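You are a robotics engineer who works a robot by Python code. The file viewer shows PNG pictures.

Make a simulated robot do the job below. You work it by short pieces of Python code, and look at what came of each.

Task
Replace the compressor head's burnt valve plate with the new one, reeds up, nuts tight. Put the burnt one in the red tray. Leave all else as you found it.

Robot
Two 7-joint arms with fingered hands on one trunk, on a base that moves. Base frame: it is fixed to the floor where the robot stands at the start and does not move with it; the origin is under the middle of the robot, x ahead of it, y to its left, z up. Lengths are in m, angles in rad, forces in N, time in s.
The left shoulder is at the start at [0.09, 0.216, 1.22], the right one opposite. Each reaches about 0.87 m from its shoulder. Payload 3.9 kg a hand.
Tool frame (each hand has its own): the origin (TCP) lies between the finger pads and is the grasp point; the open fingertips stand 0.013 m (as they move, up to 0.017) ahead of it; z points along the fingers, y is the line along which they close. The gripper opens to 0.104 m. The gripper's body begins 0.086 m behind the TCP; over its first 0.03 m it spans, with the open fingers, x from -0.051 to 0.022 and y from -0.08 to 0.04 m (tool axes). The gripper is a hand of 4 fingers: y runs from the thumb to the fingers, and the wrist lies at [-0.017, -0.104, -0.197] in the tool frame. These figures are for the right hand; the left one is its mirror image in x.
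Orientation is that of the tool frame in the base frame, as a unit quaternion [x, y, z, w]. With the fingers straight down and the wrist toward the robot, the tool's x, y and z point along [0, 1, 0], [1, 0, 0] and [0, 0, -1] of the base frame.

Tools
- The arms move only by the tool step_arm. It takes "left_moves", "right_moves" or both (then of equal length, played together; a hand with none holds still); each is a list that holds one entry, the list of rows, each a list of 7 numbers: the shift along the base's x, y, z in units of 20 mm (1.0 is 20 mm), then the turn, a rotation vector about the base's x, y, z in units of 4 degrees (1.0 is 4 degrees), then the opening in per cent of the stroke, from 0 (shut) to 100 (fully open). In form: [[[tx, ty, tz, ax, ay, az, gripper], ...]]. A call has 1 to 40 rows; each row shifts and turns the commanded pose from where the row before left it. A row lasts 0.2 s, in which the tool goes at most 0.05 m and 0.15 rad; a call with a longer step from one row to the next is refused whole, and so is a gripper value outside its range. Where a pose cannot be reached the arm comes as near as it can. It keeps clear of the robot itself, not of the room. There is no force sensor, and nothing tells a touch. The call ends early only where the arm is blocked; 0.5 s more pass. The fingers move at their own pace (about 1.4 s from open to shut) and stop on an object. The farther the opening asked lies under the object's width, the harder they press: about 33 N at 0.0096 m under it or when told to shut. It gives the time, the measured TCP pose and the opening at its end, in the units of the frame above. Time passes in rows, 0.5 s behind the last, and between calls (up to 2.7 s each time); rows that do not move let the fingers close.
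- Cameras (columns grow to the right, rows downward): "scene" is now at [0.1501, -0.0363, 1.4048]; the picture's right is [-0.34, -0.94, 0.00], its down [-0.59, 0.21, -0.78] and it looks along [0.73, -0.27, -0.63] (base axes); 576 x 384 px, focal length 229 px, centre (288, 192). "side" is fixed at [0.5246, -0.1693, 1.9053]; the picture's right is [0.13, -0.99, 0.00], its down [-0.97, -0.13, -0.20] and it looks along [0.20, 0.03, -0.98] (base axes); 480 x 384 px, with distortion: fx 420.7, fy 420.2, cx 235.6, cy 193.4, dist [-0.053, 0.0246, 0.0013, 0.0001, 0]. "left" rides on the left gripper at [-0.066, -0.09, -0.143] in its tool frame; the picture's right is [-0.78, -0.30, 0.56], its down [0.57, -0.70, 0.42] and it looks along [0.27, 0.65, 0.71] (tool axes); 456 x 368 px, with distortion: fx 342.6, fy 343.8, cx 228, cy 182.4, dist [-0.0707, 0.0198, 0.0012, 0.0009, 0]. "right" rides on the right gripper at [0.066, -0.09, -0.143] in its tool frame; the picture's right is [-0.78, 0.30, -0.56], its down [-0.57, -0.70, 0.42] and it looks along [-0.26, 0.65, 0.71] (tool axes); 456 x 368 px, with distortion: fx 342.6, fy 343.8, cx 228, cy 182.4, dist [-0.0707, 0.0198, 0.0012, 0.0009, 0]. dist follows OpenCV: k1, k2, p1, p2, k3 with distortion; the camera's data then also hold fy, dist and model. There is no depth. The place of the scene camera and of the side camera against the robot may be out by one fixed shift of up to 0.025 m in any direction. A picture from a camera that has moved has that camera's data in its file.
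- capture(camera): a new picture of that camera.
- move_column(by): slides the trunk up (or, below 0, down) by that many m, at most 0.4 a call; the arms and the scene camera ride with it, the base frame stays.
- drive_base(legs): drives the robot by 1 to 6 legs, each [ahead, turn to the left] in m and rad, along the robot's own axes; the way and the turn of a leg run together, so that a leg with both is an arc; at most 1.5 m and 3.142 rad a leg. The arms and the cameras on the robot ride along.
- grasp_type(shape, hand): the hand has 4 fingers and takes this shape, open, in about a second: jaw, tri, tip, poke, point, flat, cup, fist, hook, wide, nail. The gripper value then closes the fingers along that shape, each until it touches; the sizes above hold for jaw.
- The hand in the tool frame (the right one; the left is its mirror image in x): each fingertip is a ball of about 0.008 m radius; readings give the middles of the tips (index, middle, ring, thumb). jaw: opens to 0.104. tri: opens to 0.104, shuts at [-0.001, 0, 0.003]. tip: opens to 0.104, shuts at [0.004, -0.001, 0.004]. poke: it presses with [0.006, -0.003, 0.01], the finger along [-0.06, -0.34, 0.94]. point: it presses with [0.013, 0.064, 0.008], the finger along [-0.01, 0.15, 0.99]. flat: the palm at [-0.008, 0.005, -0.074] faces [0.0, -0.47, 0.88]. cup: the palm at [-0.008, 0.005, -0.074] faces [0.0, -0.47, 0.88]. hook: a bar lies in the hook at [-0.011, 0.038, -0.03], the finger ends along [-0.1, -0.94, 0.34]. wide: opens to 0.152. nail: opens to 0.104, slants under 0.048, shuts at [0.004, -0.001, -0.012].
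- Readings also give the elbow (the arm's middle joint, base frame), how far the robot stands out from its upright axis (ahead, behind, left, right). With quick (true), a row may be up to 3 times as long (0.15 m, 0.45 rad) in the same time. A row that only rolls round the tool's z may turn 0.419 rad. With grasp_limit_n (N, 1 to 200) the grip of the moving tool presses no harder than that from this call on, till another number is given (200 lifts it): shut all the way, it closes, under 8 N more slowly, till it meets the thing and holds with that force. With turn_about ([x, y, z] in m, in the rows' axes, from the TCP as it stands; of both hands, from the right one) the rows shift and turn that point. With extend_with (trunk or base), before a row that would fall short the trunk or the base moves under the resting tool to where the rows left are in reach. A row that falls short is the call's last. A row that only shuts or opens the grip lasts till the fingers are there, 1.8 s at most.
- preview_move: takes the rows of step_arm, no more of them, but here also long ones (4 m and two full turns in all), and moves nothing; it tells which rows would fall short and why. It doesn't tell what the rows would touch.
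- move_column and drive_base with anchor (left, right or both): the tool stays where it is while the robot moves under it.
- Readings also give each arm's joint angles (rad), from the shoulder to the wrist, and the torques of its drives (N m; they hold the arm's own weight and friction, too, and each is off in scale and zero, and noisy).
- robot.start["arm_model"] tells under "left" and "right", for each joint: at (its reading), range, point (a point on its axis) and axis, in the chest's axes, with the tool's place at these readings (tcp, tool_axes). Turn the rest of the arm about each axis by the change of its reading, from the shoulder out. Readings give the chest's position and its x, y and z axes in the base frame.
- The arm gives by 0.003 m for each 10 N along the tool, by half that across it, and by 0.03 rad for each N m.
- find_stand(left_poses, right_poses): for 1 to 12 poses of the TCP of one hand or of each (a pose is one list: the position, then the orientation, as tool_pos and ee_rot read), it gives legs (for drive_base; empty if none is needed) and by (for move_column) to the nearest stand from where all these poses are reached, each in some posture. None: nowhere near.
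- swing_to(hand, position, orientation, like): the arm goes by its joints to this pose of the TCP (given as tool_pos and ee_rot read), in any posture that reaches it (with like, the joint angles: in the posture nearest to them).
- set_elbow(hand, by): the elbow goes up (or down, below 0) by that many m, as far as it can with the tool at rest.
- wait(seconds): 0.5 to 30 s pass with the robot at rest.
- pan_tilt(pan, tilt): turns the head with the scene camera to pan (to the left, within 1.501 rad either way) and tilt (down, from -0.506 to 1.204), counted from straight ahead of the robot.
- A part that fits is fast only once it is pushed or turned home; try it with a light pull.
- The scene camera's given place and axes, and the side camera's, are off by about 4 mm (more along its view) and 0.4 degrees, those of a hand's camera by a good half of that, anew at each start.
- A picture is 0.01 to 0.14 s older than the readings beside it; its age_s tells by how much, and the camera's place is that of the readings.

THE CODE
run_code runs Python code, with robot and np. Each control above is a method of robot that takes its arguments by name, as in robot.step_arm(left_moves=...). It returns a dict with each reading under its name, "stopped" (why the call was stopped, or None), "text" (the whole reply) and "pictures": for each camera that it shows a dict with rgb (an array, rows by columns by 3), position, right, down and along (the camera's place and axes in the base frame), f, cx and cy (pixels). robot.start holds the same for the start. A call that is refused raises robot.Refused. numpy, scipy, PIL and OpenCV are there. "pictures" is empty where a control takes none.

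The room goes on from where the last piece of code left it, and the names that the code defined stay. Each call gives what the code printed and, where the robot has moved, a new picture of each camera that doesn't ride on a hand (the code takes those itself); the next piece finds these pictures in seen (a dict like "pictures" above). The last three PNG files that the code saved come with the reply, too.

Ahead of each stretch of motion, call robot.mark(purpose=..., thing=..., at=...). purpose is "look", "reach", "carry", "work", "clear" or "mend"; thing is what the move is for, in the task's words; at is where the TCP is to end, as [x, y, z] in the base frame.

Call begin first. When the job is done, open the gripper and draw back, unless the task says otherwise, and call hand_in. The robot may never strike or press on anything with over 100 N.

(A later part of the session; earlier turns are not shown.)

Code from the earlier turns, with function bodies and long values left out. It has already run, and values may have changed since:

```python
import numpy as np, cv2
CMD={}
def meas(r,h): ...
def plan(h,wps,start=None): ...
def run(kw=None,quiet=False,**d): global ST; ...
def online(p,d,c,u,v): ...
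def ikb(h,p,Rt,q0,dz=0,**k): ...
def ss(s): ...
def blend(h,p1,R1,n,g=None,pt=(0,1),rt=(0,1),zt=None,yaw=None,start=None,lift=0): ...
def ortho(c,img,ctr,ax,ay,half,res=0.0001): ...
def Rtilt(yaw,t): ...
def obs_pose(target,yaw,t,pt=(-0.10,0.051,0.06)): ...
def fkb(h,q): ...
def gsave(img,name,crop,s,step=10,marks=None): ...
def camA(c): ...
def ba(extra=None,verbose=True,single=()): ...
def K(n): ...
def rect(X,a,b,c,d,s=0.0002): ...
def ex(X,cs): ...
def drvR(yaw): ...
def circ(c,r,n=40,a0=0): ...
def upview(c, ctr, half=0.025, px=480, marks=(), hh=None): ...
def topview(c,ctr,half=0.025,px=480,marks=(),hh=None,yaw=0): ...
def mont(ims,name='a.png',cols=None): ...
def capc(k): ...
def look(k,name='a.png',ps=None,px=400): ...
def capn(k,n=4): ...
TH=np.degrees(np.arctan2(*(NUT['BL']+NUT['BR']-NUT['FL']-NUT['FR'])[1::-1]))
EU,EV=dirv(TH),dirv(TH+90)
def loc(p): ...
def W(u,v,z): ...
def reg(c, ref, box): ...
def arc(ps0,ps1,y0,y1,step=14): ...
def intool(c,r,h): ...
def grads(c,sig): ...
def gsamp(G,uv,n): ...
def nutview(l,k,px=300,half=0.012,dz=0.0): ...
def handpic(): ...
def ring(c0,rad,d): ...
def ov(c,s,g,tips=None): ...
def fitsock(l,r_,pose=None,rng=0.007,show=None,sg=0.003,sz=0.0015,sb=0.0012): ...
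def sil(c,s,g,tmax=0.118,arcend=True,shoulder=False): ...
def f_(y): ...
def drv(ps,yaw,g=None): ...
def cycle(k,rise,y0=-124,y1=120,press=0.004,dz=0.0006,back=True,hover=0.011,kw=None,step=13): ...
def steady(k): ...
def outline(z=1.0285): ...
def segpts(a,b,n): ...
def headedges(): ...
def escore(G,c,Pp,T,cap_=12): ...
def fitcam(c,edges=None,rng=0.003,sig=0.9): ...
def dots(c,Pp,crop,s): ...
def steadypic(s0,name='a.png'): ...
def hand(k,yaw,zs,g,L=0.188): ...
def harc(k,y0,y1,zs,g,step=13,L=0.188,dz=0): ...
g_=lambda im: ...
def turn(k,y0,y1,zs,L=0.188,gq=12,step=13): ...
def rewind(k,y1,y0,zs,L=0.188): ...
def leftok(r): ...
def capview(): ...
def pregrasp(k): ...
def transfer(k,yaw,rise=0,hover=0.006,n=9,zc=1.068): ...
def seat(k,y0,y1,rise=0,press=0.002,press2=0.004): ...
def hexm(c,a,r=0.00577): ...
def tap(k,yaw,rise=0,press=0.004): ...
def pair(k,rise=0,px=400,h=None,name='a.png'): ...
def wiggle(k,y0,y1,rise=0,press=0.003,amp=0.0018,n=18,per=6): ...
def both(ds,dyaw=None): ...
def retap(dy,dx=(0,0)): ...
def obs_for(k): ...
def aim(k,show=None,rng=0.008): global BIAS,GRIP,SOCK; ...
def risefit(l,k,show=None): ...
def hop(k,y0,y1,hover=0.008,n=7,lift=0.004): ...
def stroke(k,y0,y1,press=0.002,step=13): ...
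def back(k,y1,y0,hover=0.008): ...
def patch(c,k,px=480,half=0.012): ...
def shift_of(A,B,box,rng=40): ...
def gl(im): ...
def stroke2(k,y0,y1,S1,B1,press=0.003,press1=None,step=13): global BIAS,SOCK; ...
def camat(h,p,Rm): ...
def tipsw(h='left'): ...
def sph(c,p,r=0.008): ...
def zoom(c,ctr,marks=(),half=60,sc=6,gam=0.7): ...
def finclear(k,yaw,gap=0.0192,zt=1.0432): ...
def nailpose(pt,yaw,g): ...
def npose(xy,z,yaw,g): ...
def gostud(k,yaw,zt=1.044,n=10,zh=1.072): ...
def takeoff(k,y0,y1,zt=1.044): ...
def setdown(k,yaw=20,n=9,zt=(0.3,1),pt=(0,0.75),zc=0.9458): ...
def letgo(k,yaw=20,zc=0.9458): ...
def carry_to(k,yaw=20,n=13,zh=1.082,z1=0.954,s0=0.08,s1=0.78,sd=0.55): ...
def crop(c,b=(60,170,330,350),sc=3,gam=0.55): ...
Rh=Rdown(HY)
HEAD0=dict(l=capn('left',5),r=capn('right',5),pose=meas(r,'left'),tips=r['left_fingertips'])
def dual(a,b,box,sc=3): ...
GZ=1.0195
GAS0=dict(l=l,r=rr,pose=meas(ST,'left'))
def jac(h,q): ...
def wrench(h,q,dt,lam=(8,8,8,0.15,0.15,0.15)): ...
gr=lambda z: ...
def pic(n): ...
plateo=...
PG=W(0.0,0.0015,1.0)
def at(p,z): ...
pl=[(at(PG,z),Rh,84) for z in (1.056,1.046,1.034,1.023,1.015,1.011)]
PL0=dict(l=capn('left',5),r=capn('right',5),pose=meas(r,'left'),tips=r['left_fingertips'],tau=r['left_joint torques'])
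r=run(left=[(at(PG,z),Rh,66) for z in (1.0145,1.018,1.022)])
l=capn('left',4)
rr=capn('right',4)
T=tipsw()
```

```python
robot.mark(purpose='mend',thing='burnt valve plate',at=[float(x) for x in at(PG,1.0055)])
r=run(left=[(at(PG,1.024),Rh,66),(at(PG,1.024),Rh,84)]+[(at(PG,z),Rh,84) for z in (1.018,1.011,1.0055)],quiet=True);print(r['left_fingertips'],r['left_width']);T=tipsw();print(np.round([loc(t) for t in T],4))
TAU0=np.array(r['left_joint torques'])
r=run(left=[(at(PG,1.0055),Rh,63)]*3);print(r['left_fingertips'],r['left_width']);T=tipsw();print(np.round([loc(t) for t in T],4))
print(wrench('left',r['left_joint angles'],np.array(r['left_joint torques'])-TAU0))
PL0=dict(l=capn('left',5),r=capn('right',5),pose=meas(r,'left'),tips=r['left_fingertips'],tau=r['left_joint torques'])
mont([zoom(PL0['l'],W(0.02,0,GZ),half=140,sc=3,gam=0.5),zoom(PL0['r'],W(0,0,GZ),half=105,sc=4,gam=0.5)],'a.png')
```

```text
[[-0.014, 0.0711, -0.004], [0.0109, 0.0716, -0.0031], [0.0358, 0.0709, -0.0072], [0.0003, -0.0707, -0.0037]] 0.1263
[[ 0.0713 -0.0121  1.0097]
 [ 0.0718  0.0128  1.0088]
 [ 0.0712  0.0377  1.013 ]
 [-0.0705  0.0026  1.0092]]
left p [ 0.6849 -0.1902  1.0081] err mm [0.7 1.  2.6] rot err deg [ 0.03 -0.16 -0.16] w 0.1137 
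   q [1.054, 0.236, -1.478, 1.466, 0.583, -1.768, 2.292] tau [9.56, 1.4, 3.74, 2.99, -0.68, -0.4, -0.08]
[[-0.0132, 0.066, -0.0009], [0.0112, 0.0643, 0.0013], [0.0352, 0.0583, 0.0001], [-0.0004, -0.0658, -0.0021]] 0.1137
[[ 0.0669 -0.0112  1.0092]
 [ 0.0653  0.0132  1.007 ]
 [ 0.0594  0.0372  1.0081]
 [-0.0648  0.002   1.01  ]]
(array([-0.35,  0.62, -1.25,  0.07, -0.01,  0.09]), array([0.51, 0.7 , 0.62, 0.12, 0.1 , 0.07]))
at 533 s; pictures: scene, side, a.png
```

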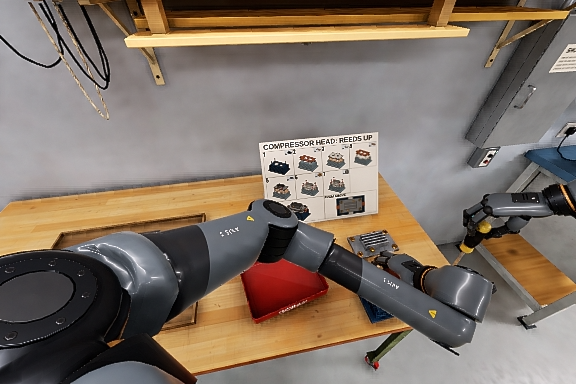

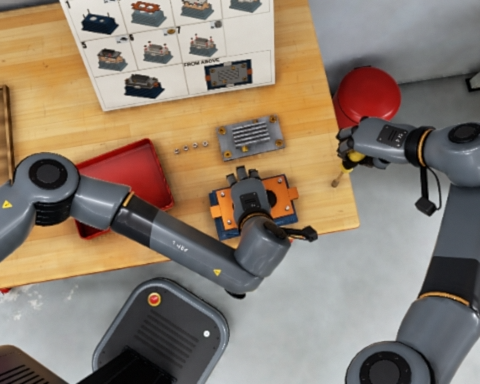

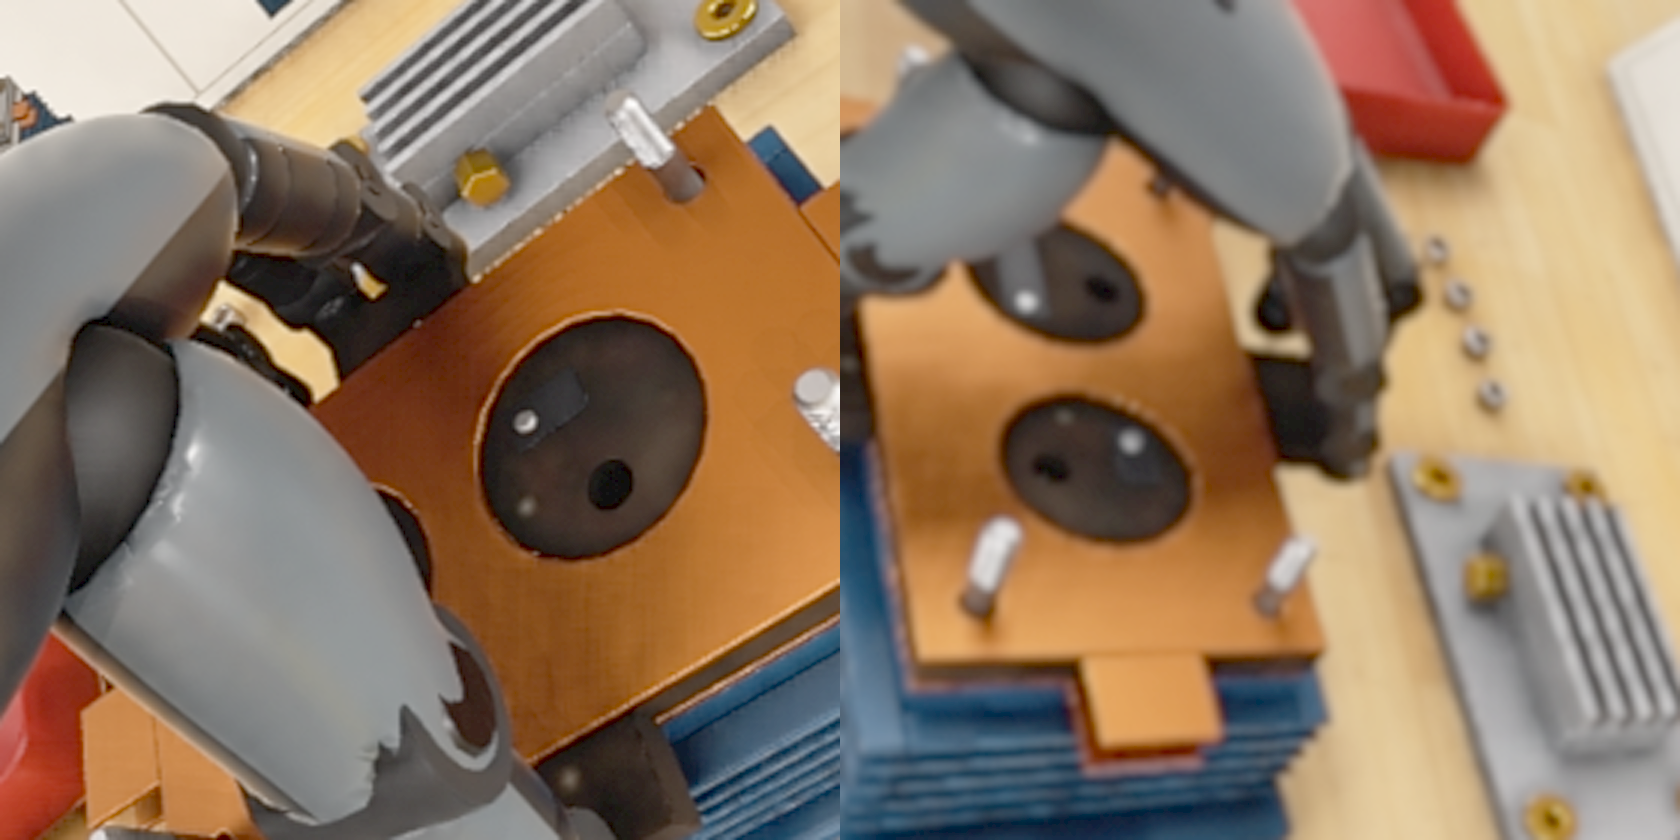

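```python
robot.mark(purpose='carry',thing='burnt valve plate',at=[float(x) for x in at(PG,1.055)])
r=run(left=[(at(PG,z),Rh,63) for z in (1.007,1.009,1.011,1.013)]);print(r['left_fingertips'],r['left_width']);T=tipsw();print(np.round([loc(t) for t in T],4))
print(wrench('left',r['left_joint angles'],np.array(r['left_joint torques'])-TAU0))
l=capn('left',4);rr=capn('right',4)
mont([dual(PL0['l'],l,(150,90,456,368),3),dual(PL0['r'],rr,(0,0,200,208),4)],'a.png')
```

```text
left p [ 0.6829 -0.1898  1.0122] err mm [-1.3  1.4 -0.8] rot err deg [ 0.09 -0.07 -0.07] w 0.1106 
   q [1.056, 0.239, -1.468, 1.478, 0.586, -1.78, 2.29] tau [12.22, 2.21, 5.21, 2.56, -1.9, -0.82, -0.01]
[[-0.0137, 0.0657, 0.0001], [0.0114, 0.064, 0.0021], [0.0342, 0.057, -0.0004], [-0.0008, -0.0641, -0.0006]] 0.1106
[[ 0.0649 -0.0105  1.0122]
 [ 0.0632  0.0146  1.0102]
 [ 0.0563  0.0374  1.0127]
 [-0.0649  0.0025  1.0127]]
(array([ 1.76, -0.73,  3.44,  0.08, -0.13,  0.03]), array([0.51, 0.7 , 0.62, 0.12, 0.1 , 0.07]))
at 535 s; pictures: scene, side, a.png
```

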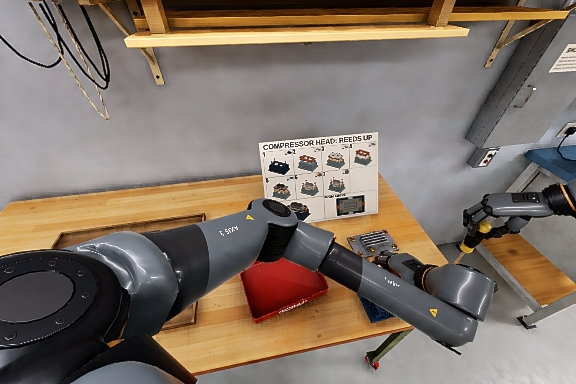

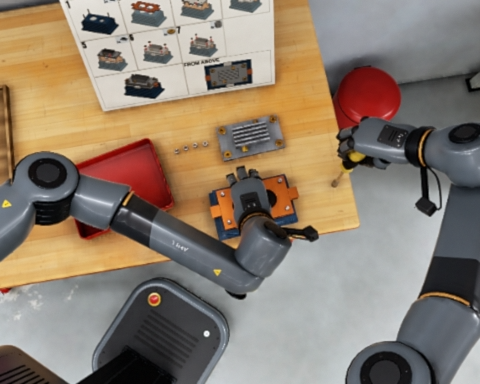

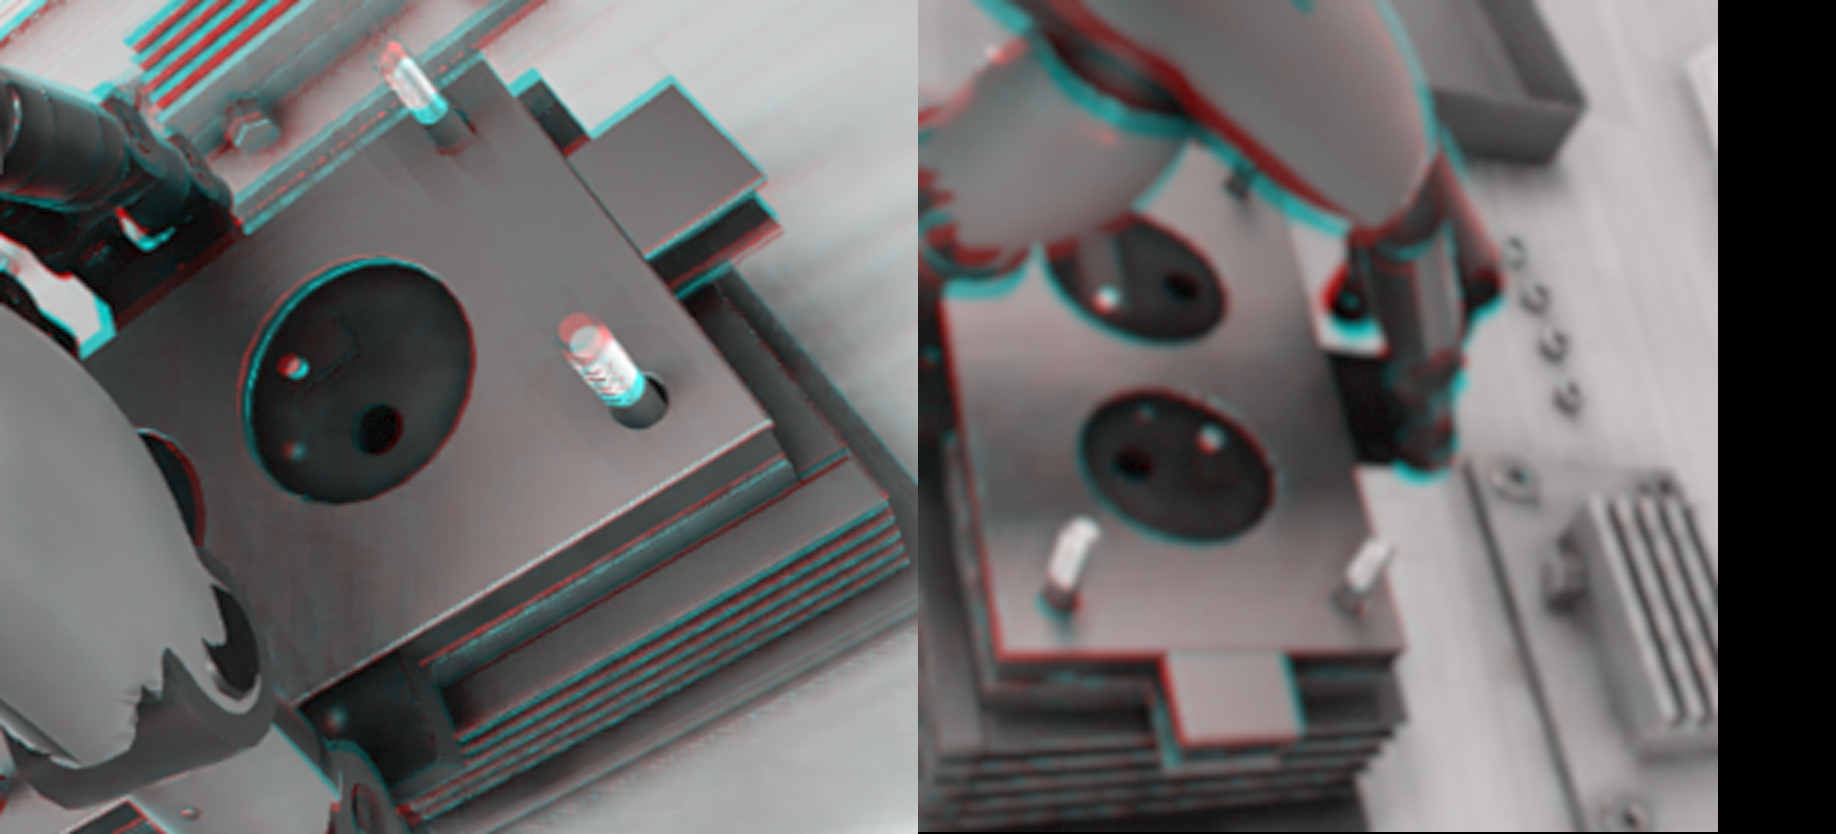

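```python
l_a,r_a=l,rr
r=run(left=[(at(PG,z),Rh,63) for z in (1.0155,1.018)]);print(r['left_fingertips'],r['left_width']);T=tipsw();print(np.round([loc(t) for t in T],4))
print(wrench('left',r['left_joint angles'],np.array(r['left_joint torques'])-TAU0))
l=capn('left',4);rr=capn('right',4)
mont([dual(l_a,l,(150,90,456,368),3),dual(r_a,rr,(0,0,200,208),4)],'a.png')
```

```text
left p [ 0.6815 -0.1914  1.0155] err mm [-2.7 -0.2 -2.5] rot err deg [ 0.25 -0.04  0.19] w 0.109 
   q [1.058, 0.241, -1.461, 1.487, 0.588, -1.791, 2.288] tau [12.61, 2.79, 5.6, 2.48, -2.03, -1.03, -0.03]
[[-0.0128, 0.0652, -0.0015], [0.0107, 0.0652, 0.0019], [0.0342, 0.057, -0.0004], [-0.0009, -0.0634, -0.0005]] 0.109
[[ 0.0626 -0.0103  1.0171]
 [ 0.0625  0.0132  1.0138]
 [ 0.0542  0.0366  1.0162]
 [-0.066   0.0011  1.0159]]
(array([ 2.48, -0.24,  4.73,  0.1 , -0.07,  0.02]), array([0.51, 0.7 , 0.61, 0.12, 0.1 , 0.07]))
at 536 s; pictures: scene, side, a.png
```

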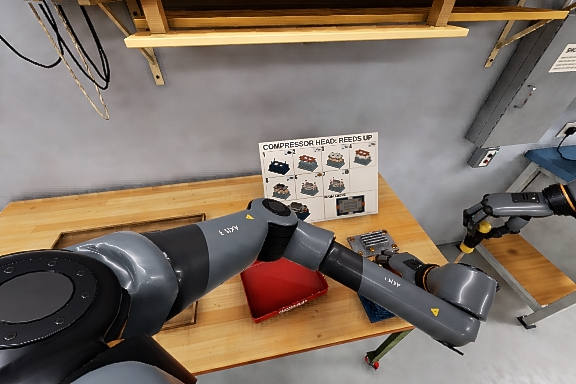

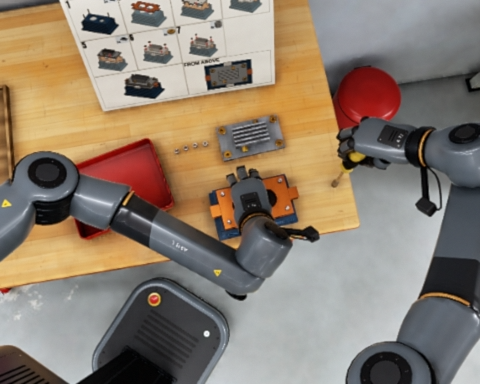

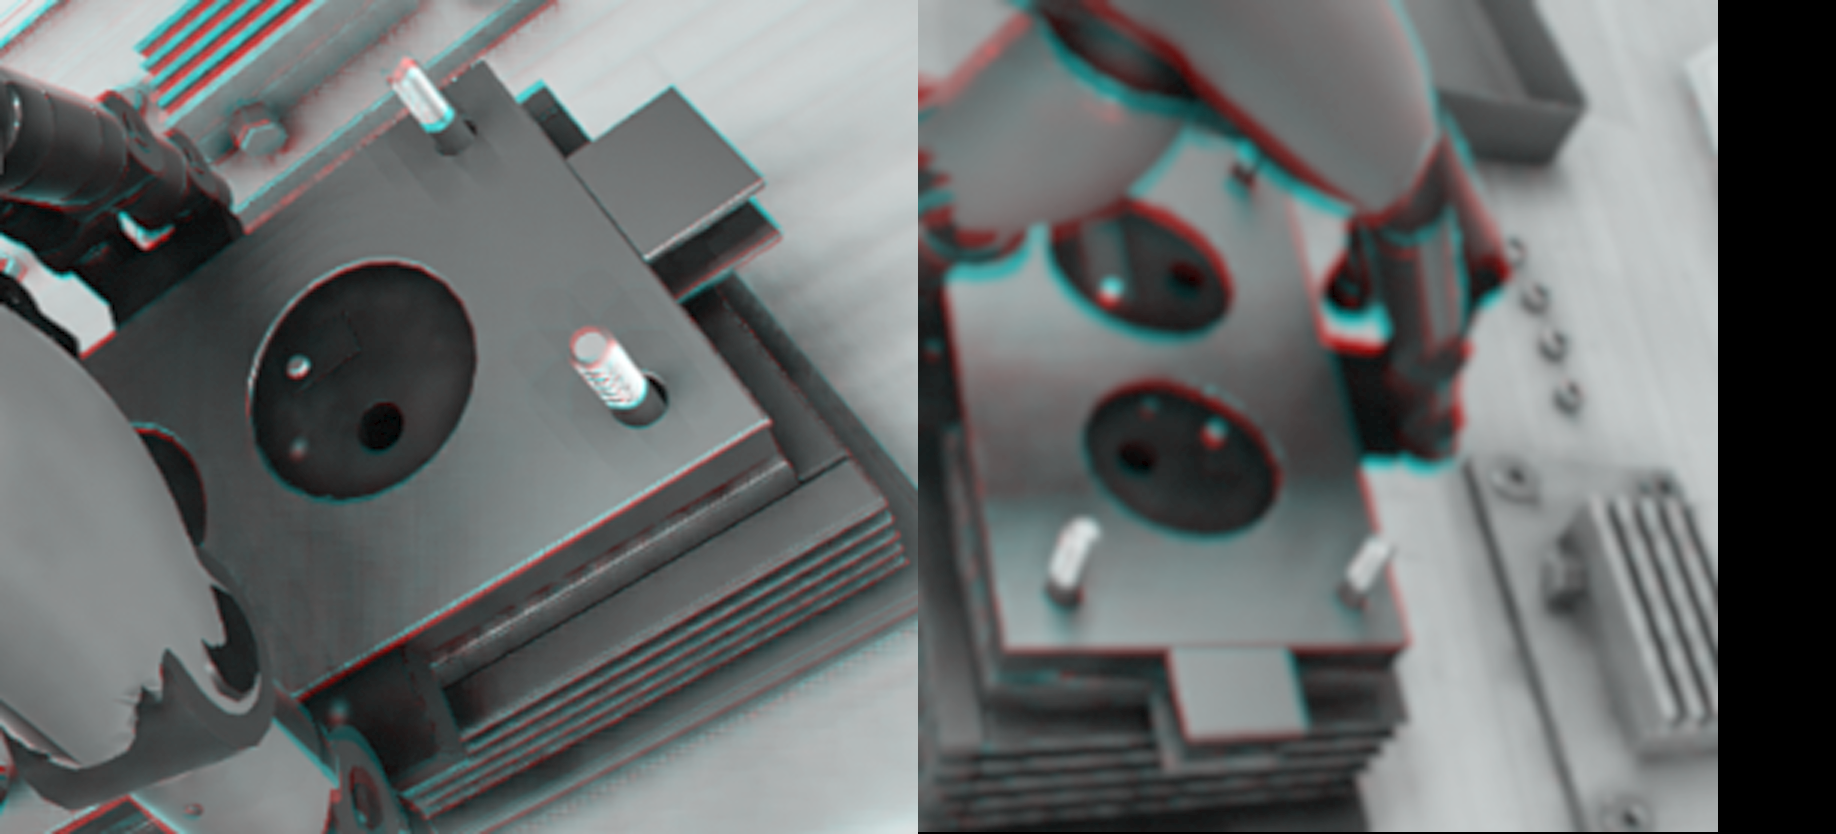

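```python
l_a,r_a=l,rr
PG2=PG-0.002*EU
r=run(left=[(at(PG2,z),Rh,63) for z in (1.0185,1.021,1.0245,1.028)]);print(r['left_fingertips'],r['left_width']);T=tipsw();print(np.round([loc(t) for t in T],4))
print(wrench('left',r['left_joint angles'],np.array(r['left_joint torques'])-TAU0))
l=capn('left',4);rr=capn('right',4)
mont([dual(l_a,l,(150,90,456,368),3),zoom(rr,W(0,0,GZ),half=104,sc=4,gam=0.5)],'a.png')
```

```text
left p [ 0.6822 -0.1915  1.0264] err mm [-0.2  0.4 -1.6] rot err deg [ 0.09 -0.07  0.19] w 0.1095 
   q [1.065, 0.246, -1.443, 1.51, 0.592, -1.813, 2.283] tau [12.38, 2.51, 5.31, 3.69, -1.78, -0.76, -0.06]
[[-0.0127, 0.0638, -0.0002], [0.0107, 0.0652, 0.0019], [0.0342, 0.057, -0.0004], [0.0001, -0.0622, -0.0001]] 0.1095
[[ 0.0618 -0.0106  1.0267]
 [ 0.0631  0.0128  1.0246]
 [ 0.0549  0.0363  1.0269]
 [-0.0642  0.0018  1.0264]]
(array([ 0.88,  0.55,  4.7 , -0.01, -0.01, -0.05]), array([0.51, 0.7 , 0.6 , 0.12, 0.11, 0.07]))
at 537 s; pictures: scene, side, a.png
```

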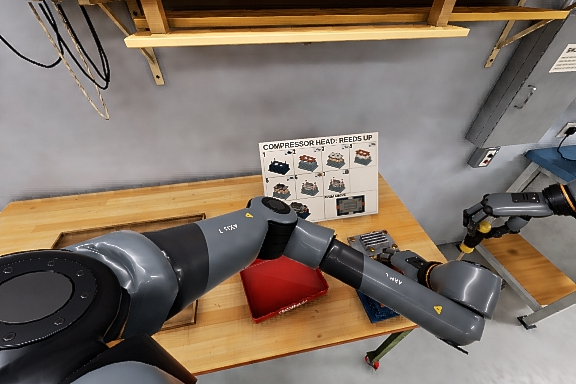

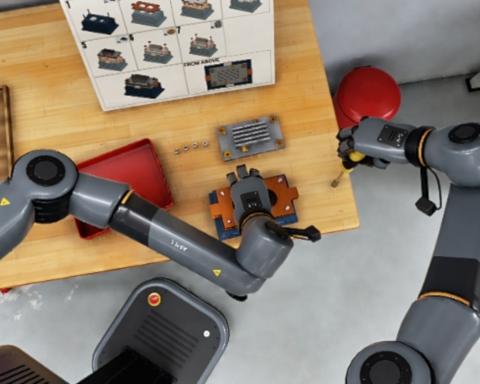

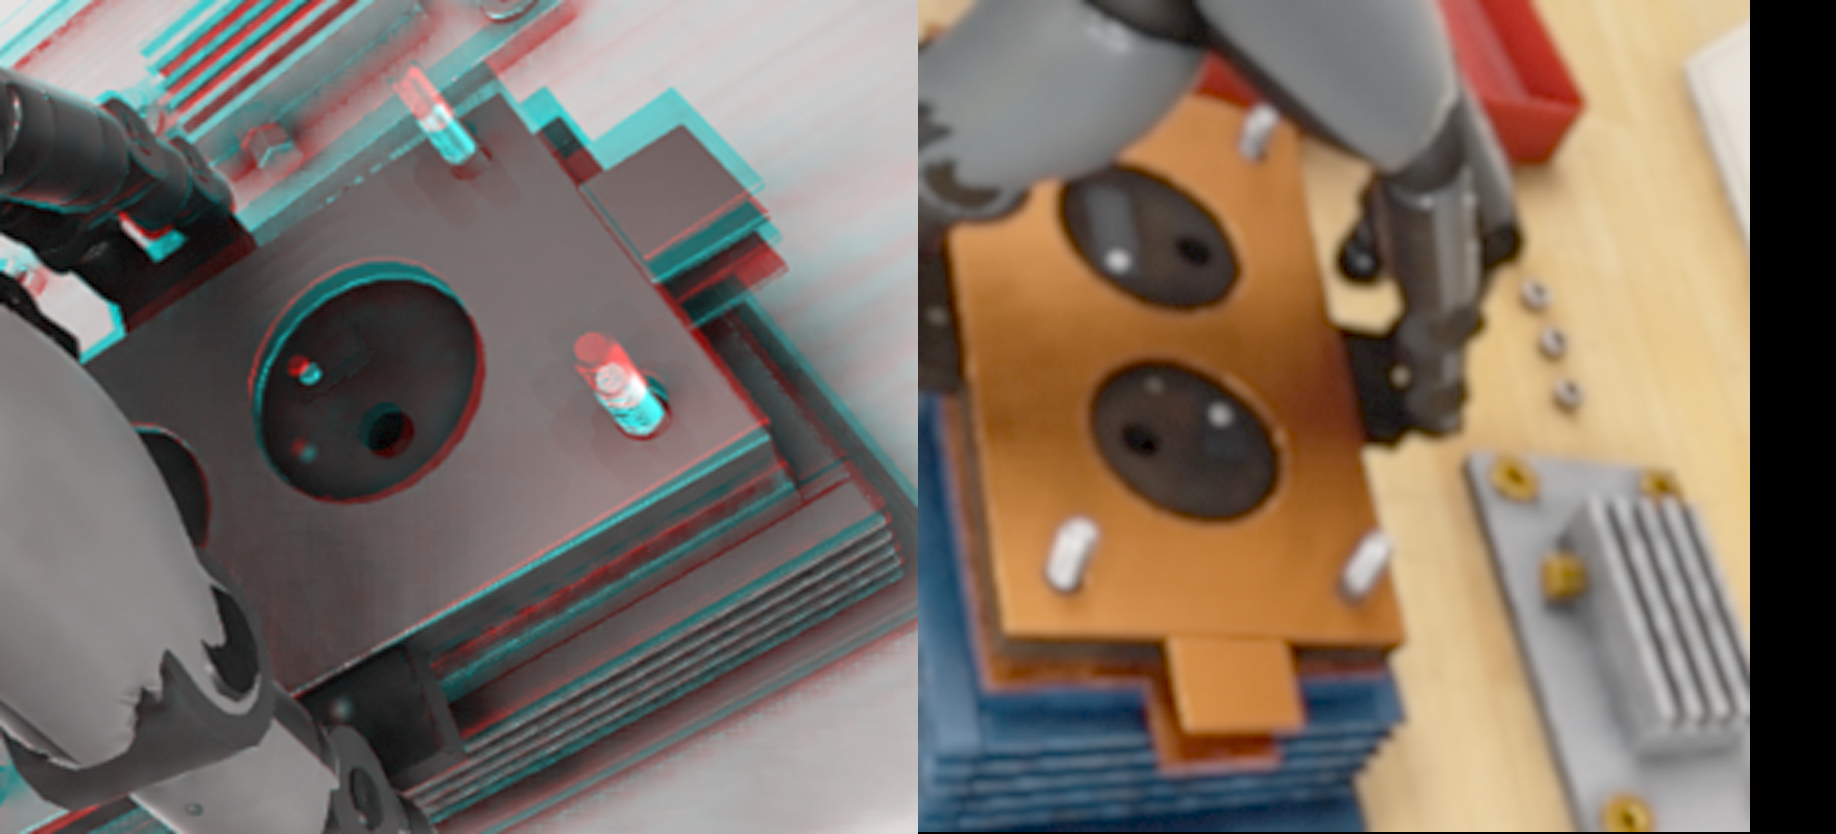

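```python
robot.mark(purpose='mend',thing='burnt valve plate',at=[float(x) for x in at(PG2,1.05)])
r=run(left=[(at(PG2,z),Rh,63) for z in (1.024,1.019,1.015,1.0125)]+[(at(PG2,1.0125),Rh,84)],quiet=True)
PJ=W(0.0,0.0345,1.0)
pl=plan('left',[dict(p=at(PG2,1.03),n=2,ease=False),dict(p=at(PJ,1.058),n=4)])
r=run(left=pl,quiet=True)
r=robot.grasp_type(shape='jaw',hand='left');ST=r;CMD['left'][2]=100
print(r['left_fingertips'],r['left_width'],r['right_width']);T=tipsw();print(np.round([loc(t) for t in T],4))
l=capn('left',5);rr=capn('right',5)
mk=[plateo()]
mont([zoom(l,W(0,0.0,GZ),mk,half=150,sc=3),zoom(rr,W(0,0,GZ),mk,half=112,sc=4)],'a.png')
```

```text
[[-0.0124, 0.0587, 0.0033], [0.0108, 0.0591, 0.0034], [0.0349, 0.0604, 0.0004], [0.0003, -0.0603, 0.001]] 0.0946 0.0131
[[ 0.0592  0.0234  1.056 ]
 [ 0.0596  0.0466  1.0559]
 [ 0.0609  0.0707  1.0589]
 [-0.0598  0.0362  1.0579]]
at 544 s; pictures: scene, side, a.png
```

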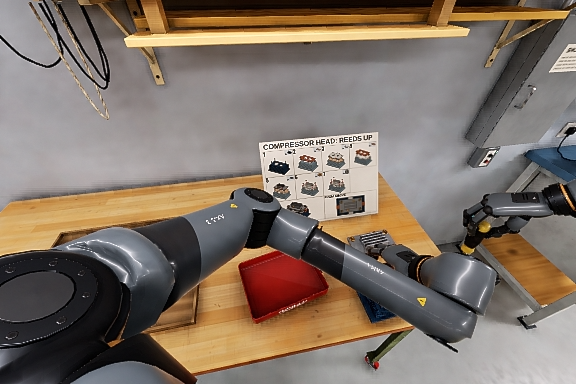

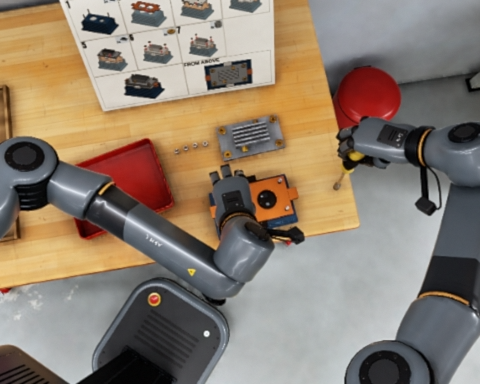

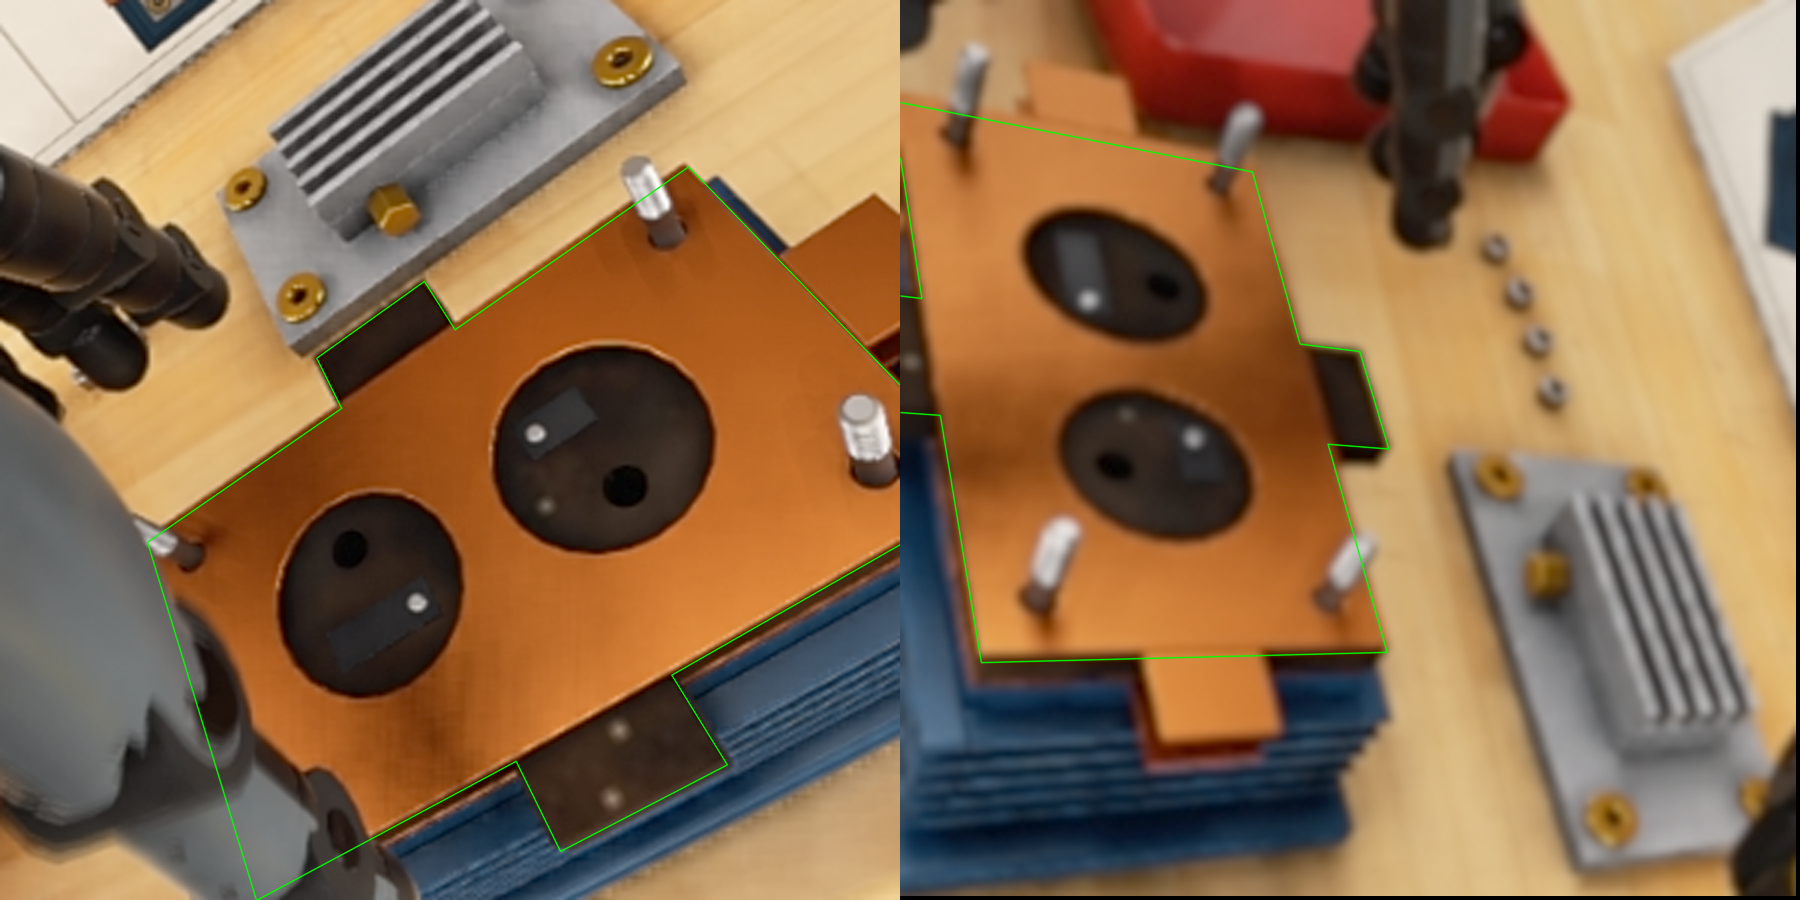

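```python
rr=capn('right',6);s=capn('scene',6);sd=capn('side',6)
print(ST['right_fingertips'],ST['right_tool_pos'],ST['right_joint torques'],ST['chest position'])
mont([dual(HEAD0['r'],rr,(60,170,330,368),3),crop(rr,(60,170,330,368)),zoom(s,np.array([0.775,-0.362,1.10]),half=30,sc=9,gam=0.55),zoom(sd,np.array([0.775,-0.362,1.08]),half=30,sc=9,gam=0.55)],'e.png',2)
```

```text
[[0.0087, 0.0159, 0.0048], [-0.0106, 0.0181, 0.0049], [-0.0302, -0.0038, -0.0646], [-0.0018, -0.0163, 0.0021]] [0.7729, -0.3651, 1.1388] [23.06, 6.45, 3.37, -5.37, 1.04, 0.22, 0.1] [0.2201, 0.0758, 1.4064]
at 548 s; pictures: e.png
```

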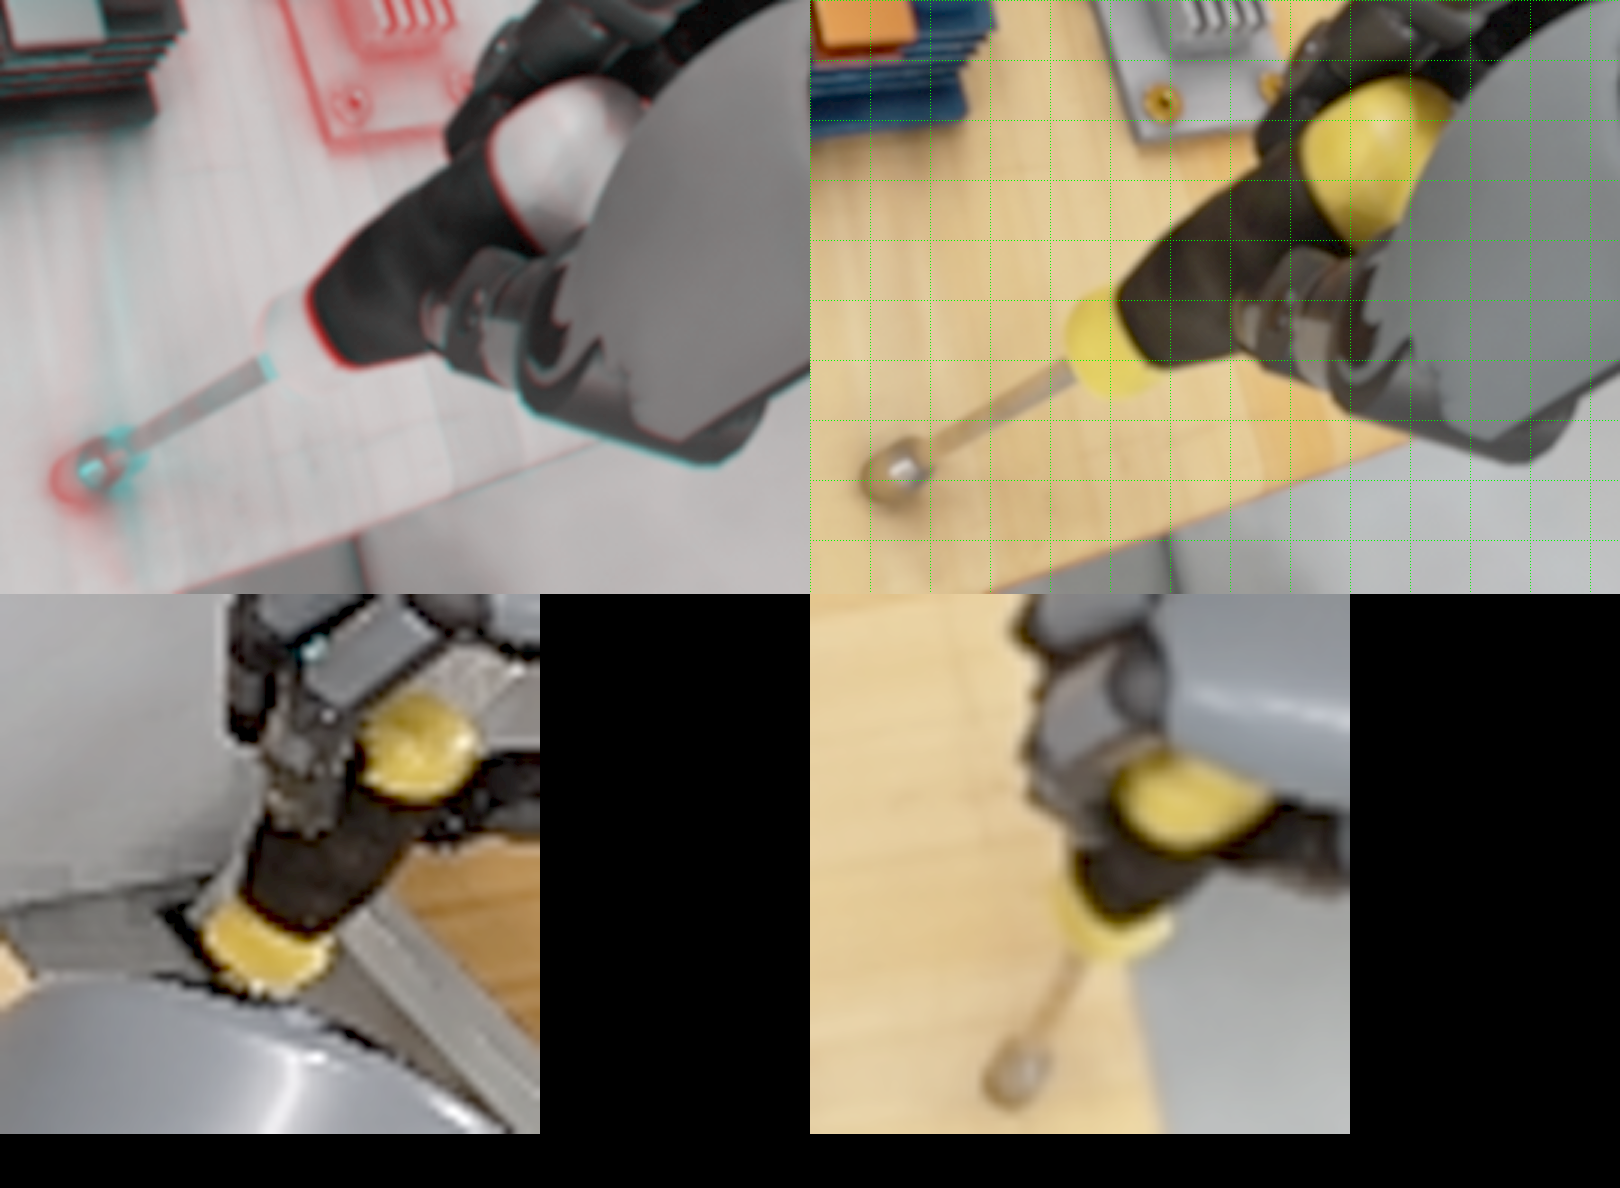

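```python
PJ=W(-0.0003,0.0348,1.0)
pl=[(at(PJ,z),Rh,100) for z in (1.05,1.038,1.026,1.018,1.0145)]
prr=plan('right',[dict(d=[0,0,0.005],n=5)])
robot.mark(purpose='reach',thing='burnt valve plate',at=[float(x) for x in at(PJ,1.0145)])
r=run(left=pl,right=prr);T=tipsw();print(np.round([loc(t) for t in T],4),r['right_fingertips'])
TAU0=np.array(r['left_joint torques'])
l=capn('left',4);rr=capn('right',4)
mont([zoom(l,W(0.0,0.02,GZ),half=150,sc=3,gam=0.55),zoom(rr,W(0,0,GZ),half=112,sc=4,gam=0.55)],'a.png')
```

```text
left p [ 0.6728 -0.1581  1.0141] err mm [ 0.7  2.1 -0.4] rot err deg [ 0.03 -0.16 -0.07] w 0.0943 
   q [1.016, 0.337, -1.473, 1.644, 0.564, -1.831, 2.328] tau [9.59, 1.43, 4.38, 4.18, -1.09, -0.31, 0.0]
right p [ 0.7721 -0.3669  1.1419] err mm [  1.5   1.1 -11.9] rot err deg [-0.06 -0.03  0.57] w 0.0138 
   q [1.489, 0.7, -2.145, 0.616, -0.014, 1.253, 1.265] tau [25.9, 6.46, 4.22, -6.44, 1.71, 0.55, 0.14]
[[ 0.0598  0.024   1.011 ]
 [ 0.0613  0.0478  1.011 ]
 [ 0.0615  0.0716  1.0142]
 [-0.0592  0.0368  1.0129]] [[0.0078, 0.0162, 0.0043], [-0.0106, 0.0181, 0.0049], [-0.0302, -0.0038, -0.0646], [-0.0018, -0.0163, 0.0021]]
at 550 s; pictures: scene, side, a.png
```

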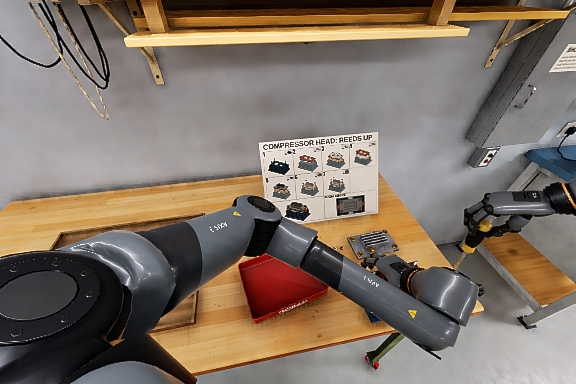

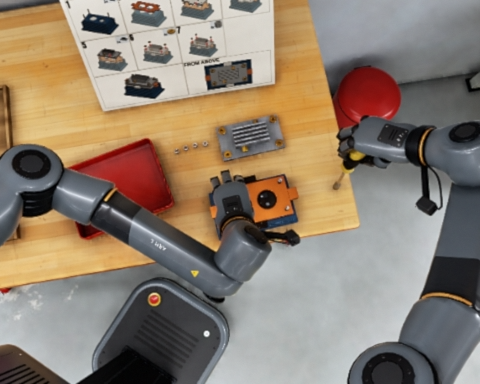

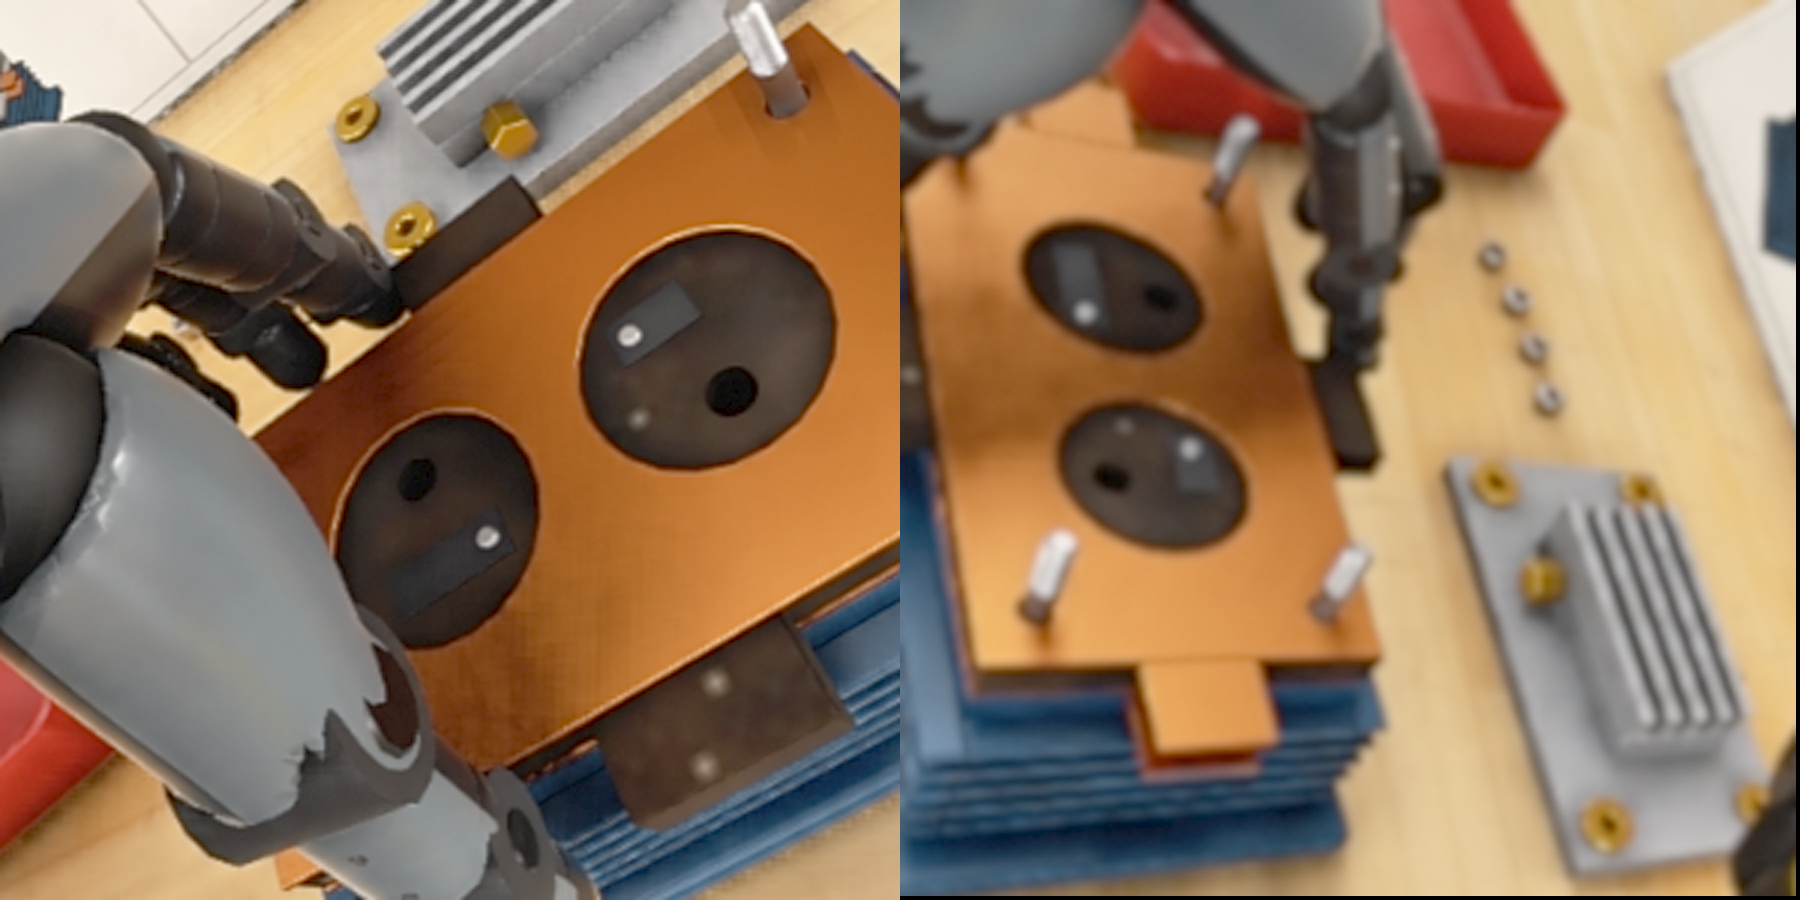

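```python
mk=lambda z:[np.array([W(u,v,z) for u,v in ((-.042,-.074),(.042,-.074),(.042,.074),(-.042,.074),(-.042,-.074))]),np.array([W(u,v,z) for u,v in ((-.048,-.08),(.048,-.08),(.048,.08),(-.048,.08),(-.048,-.08))])]
ims=[(255*(topview(c,W(-0.02,-0.04,1.008),half=0.06,px=900,hh=0.04,marks=mk(1.008),yaw=TH)/255.)**0.5).astype(np.uint8) for c in (HEAD0['l'],GAS0['l'],rr,l_a)]
mont(ims,'a.png',2)
```

```text
at 550 s; pictures: a.png
```

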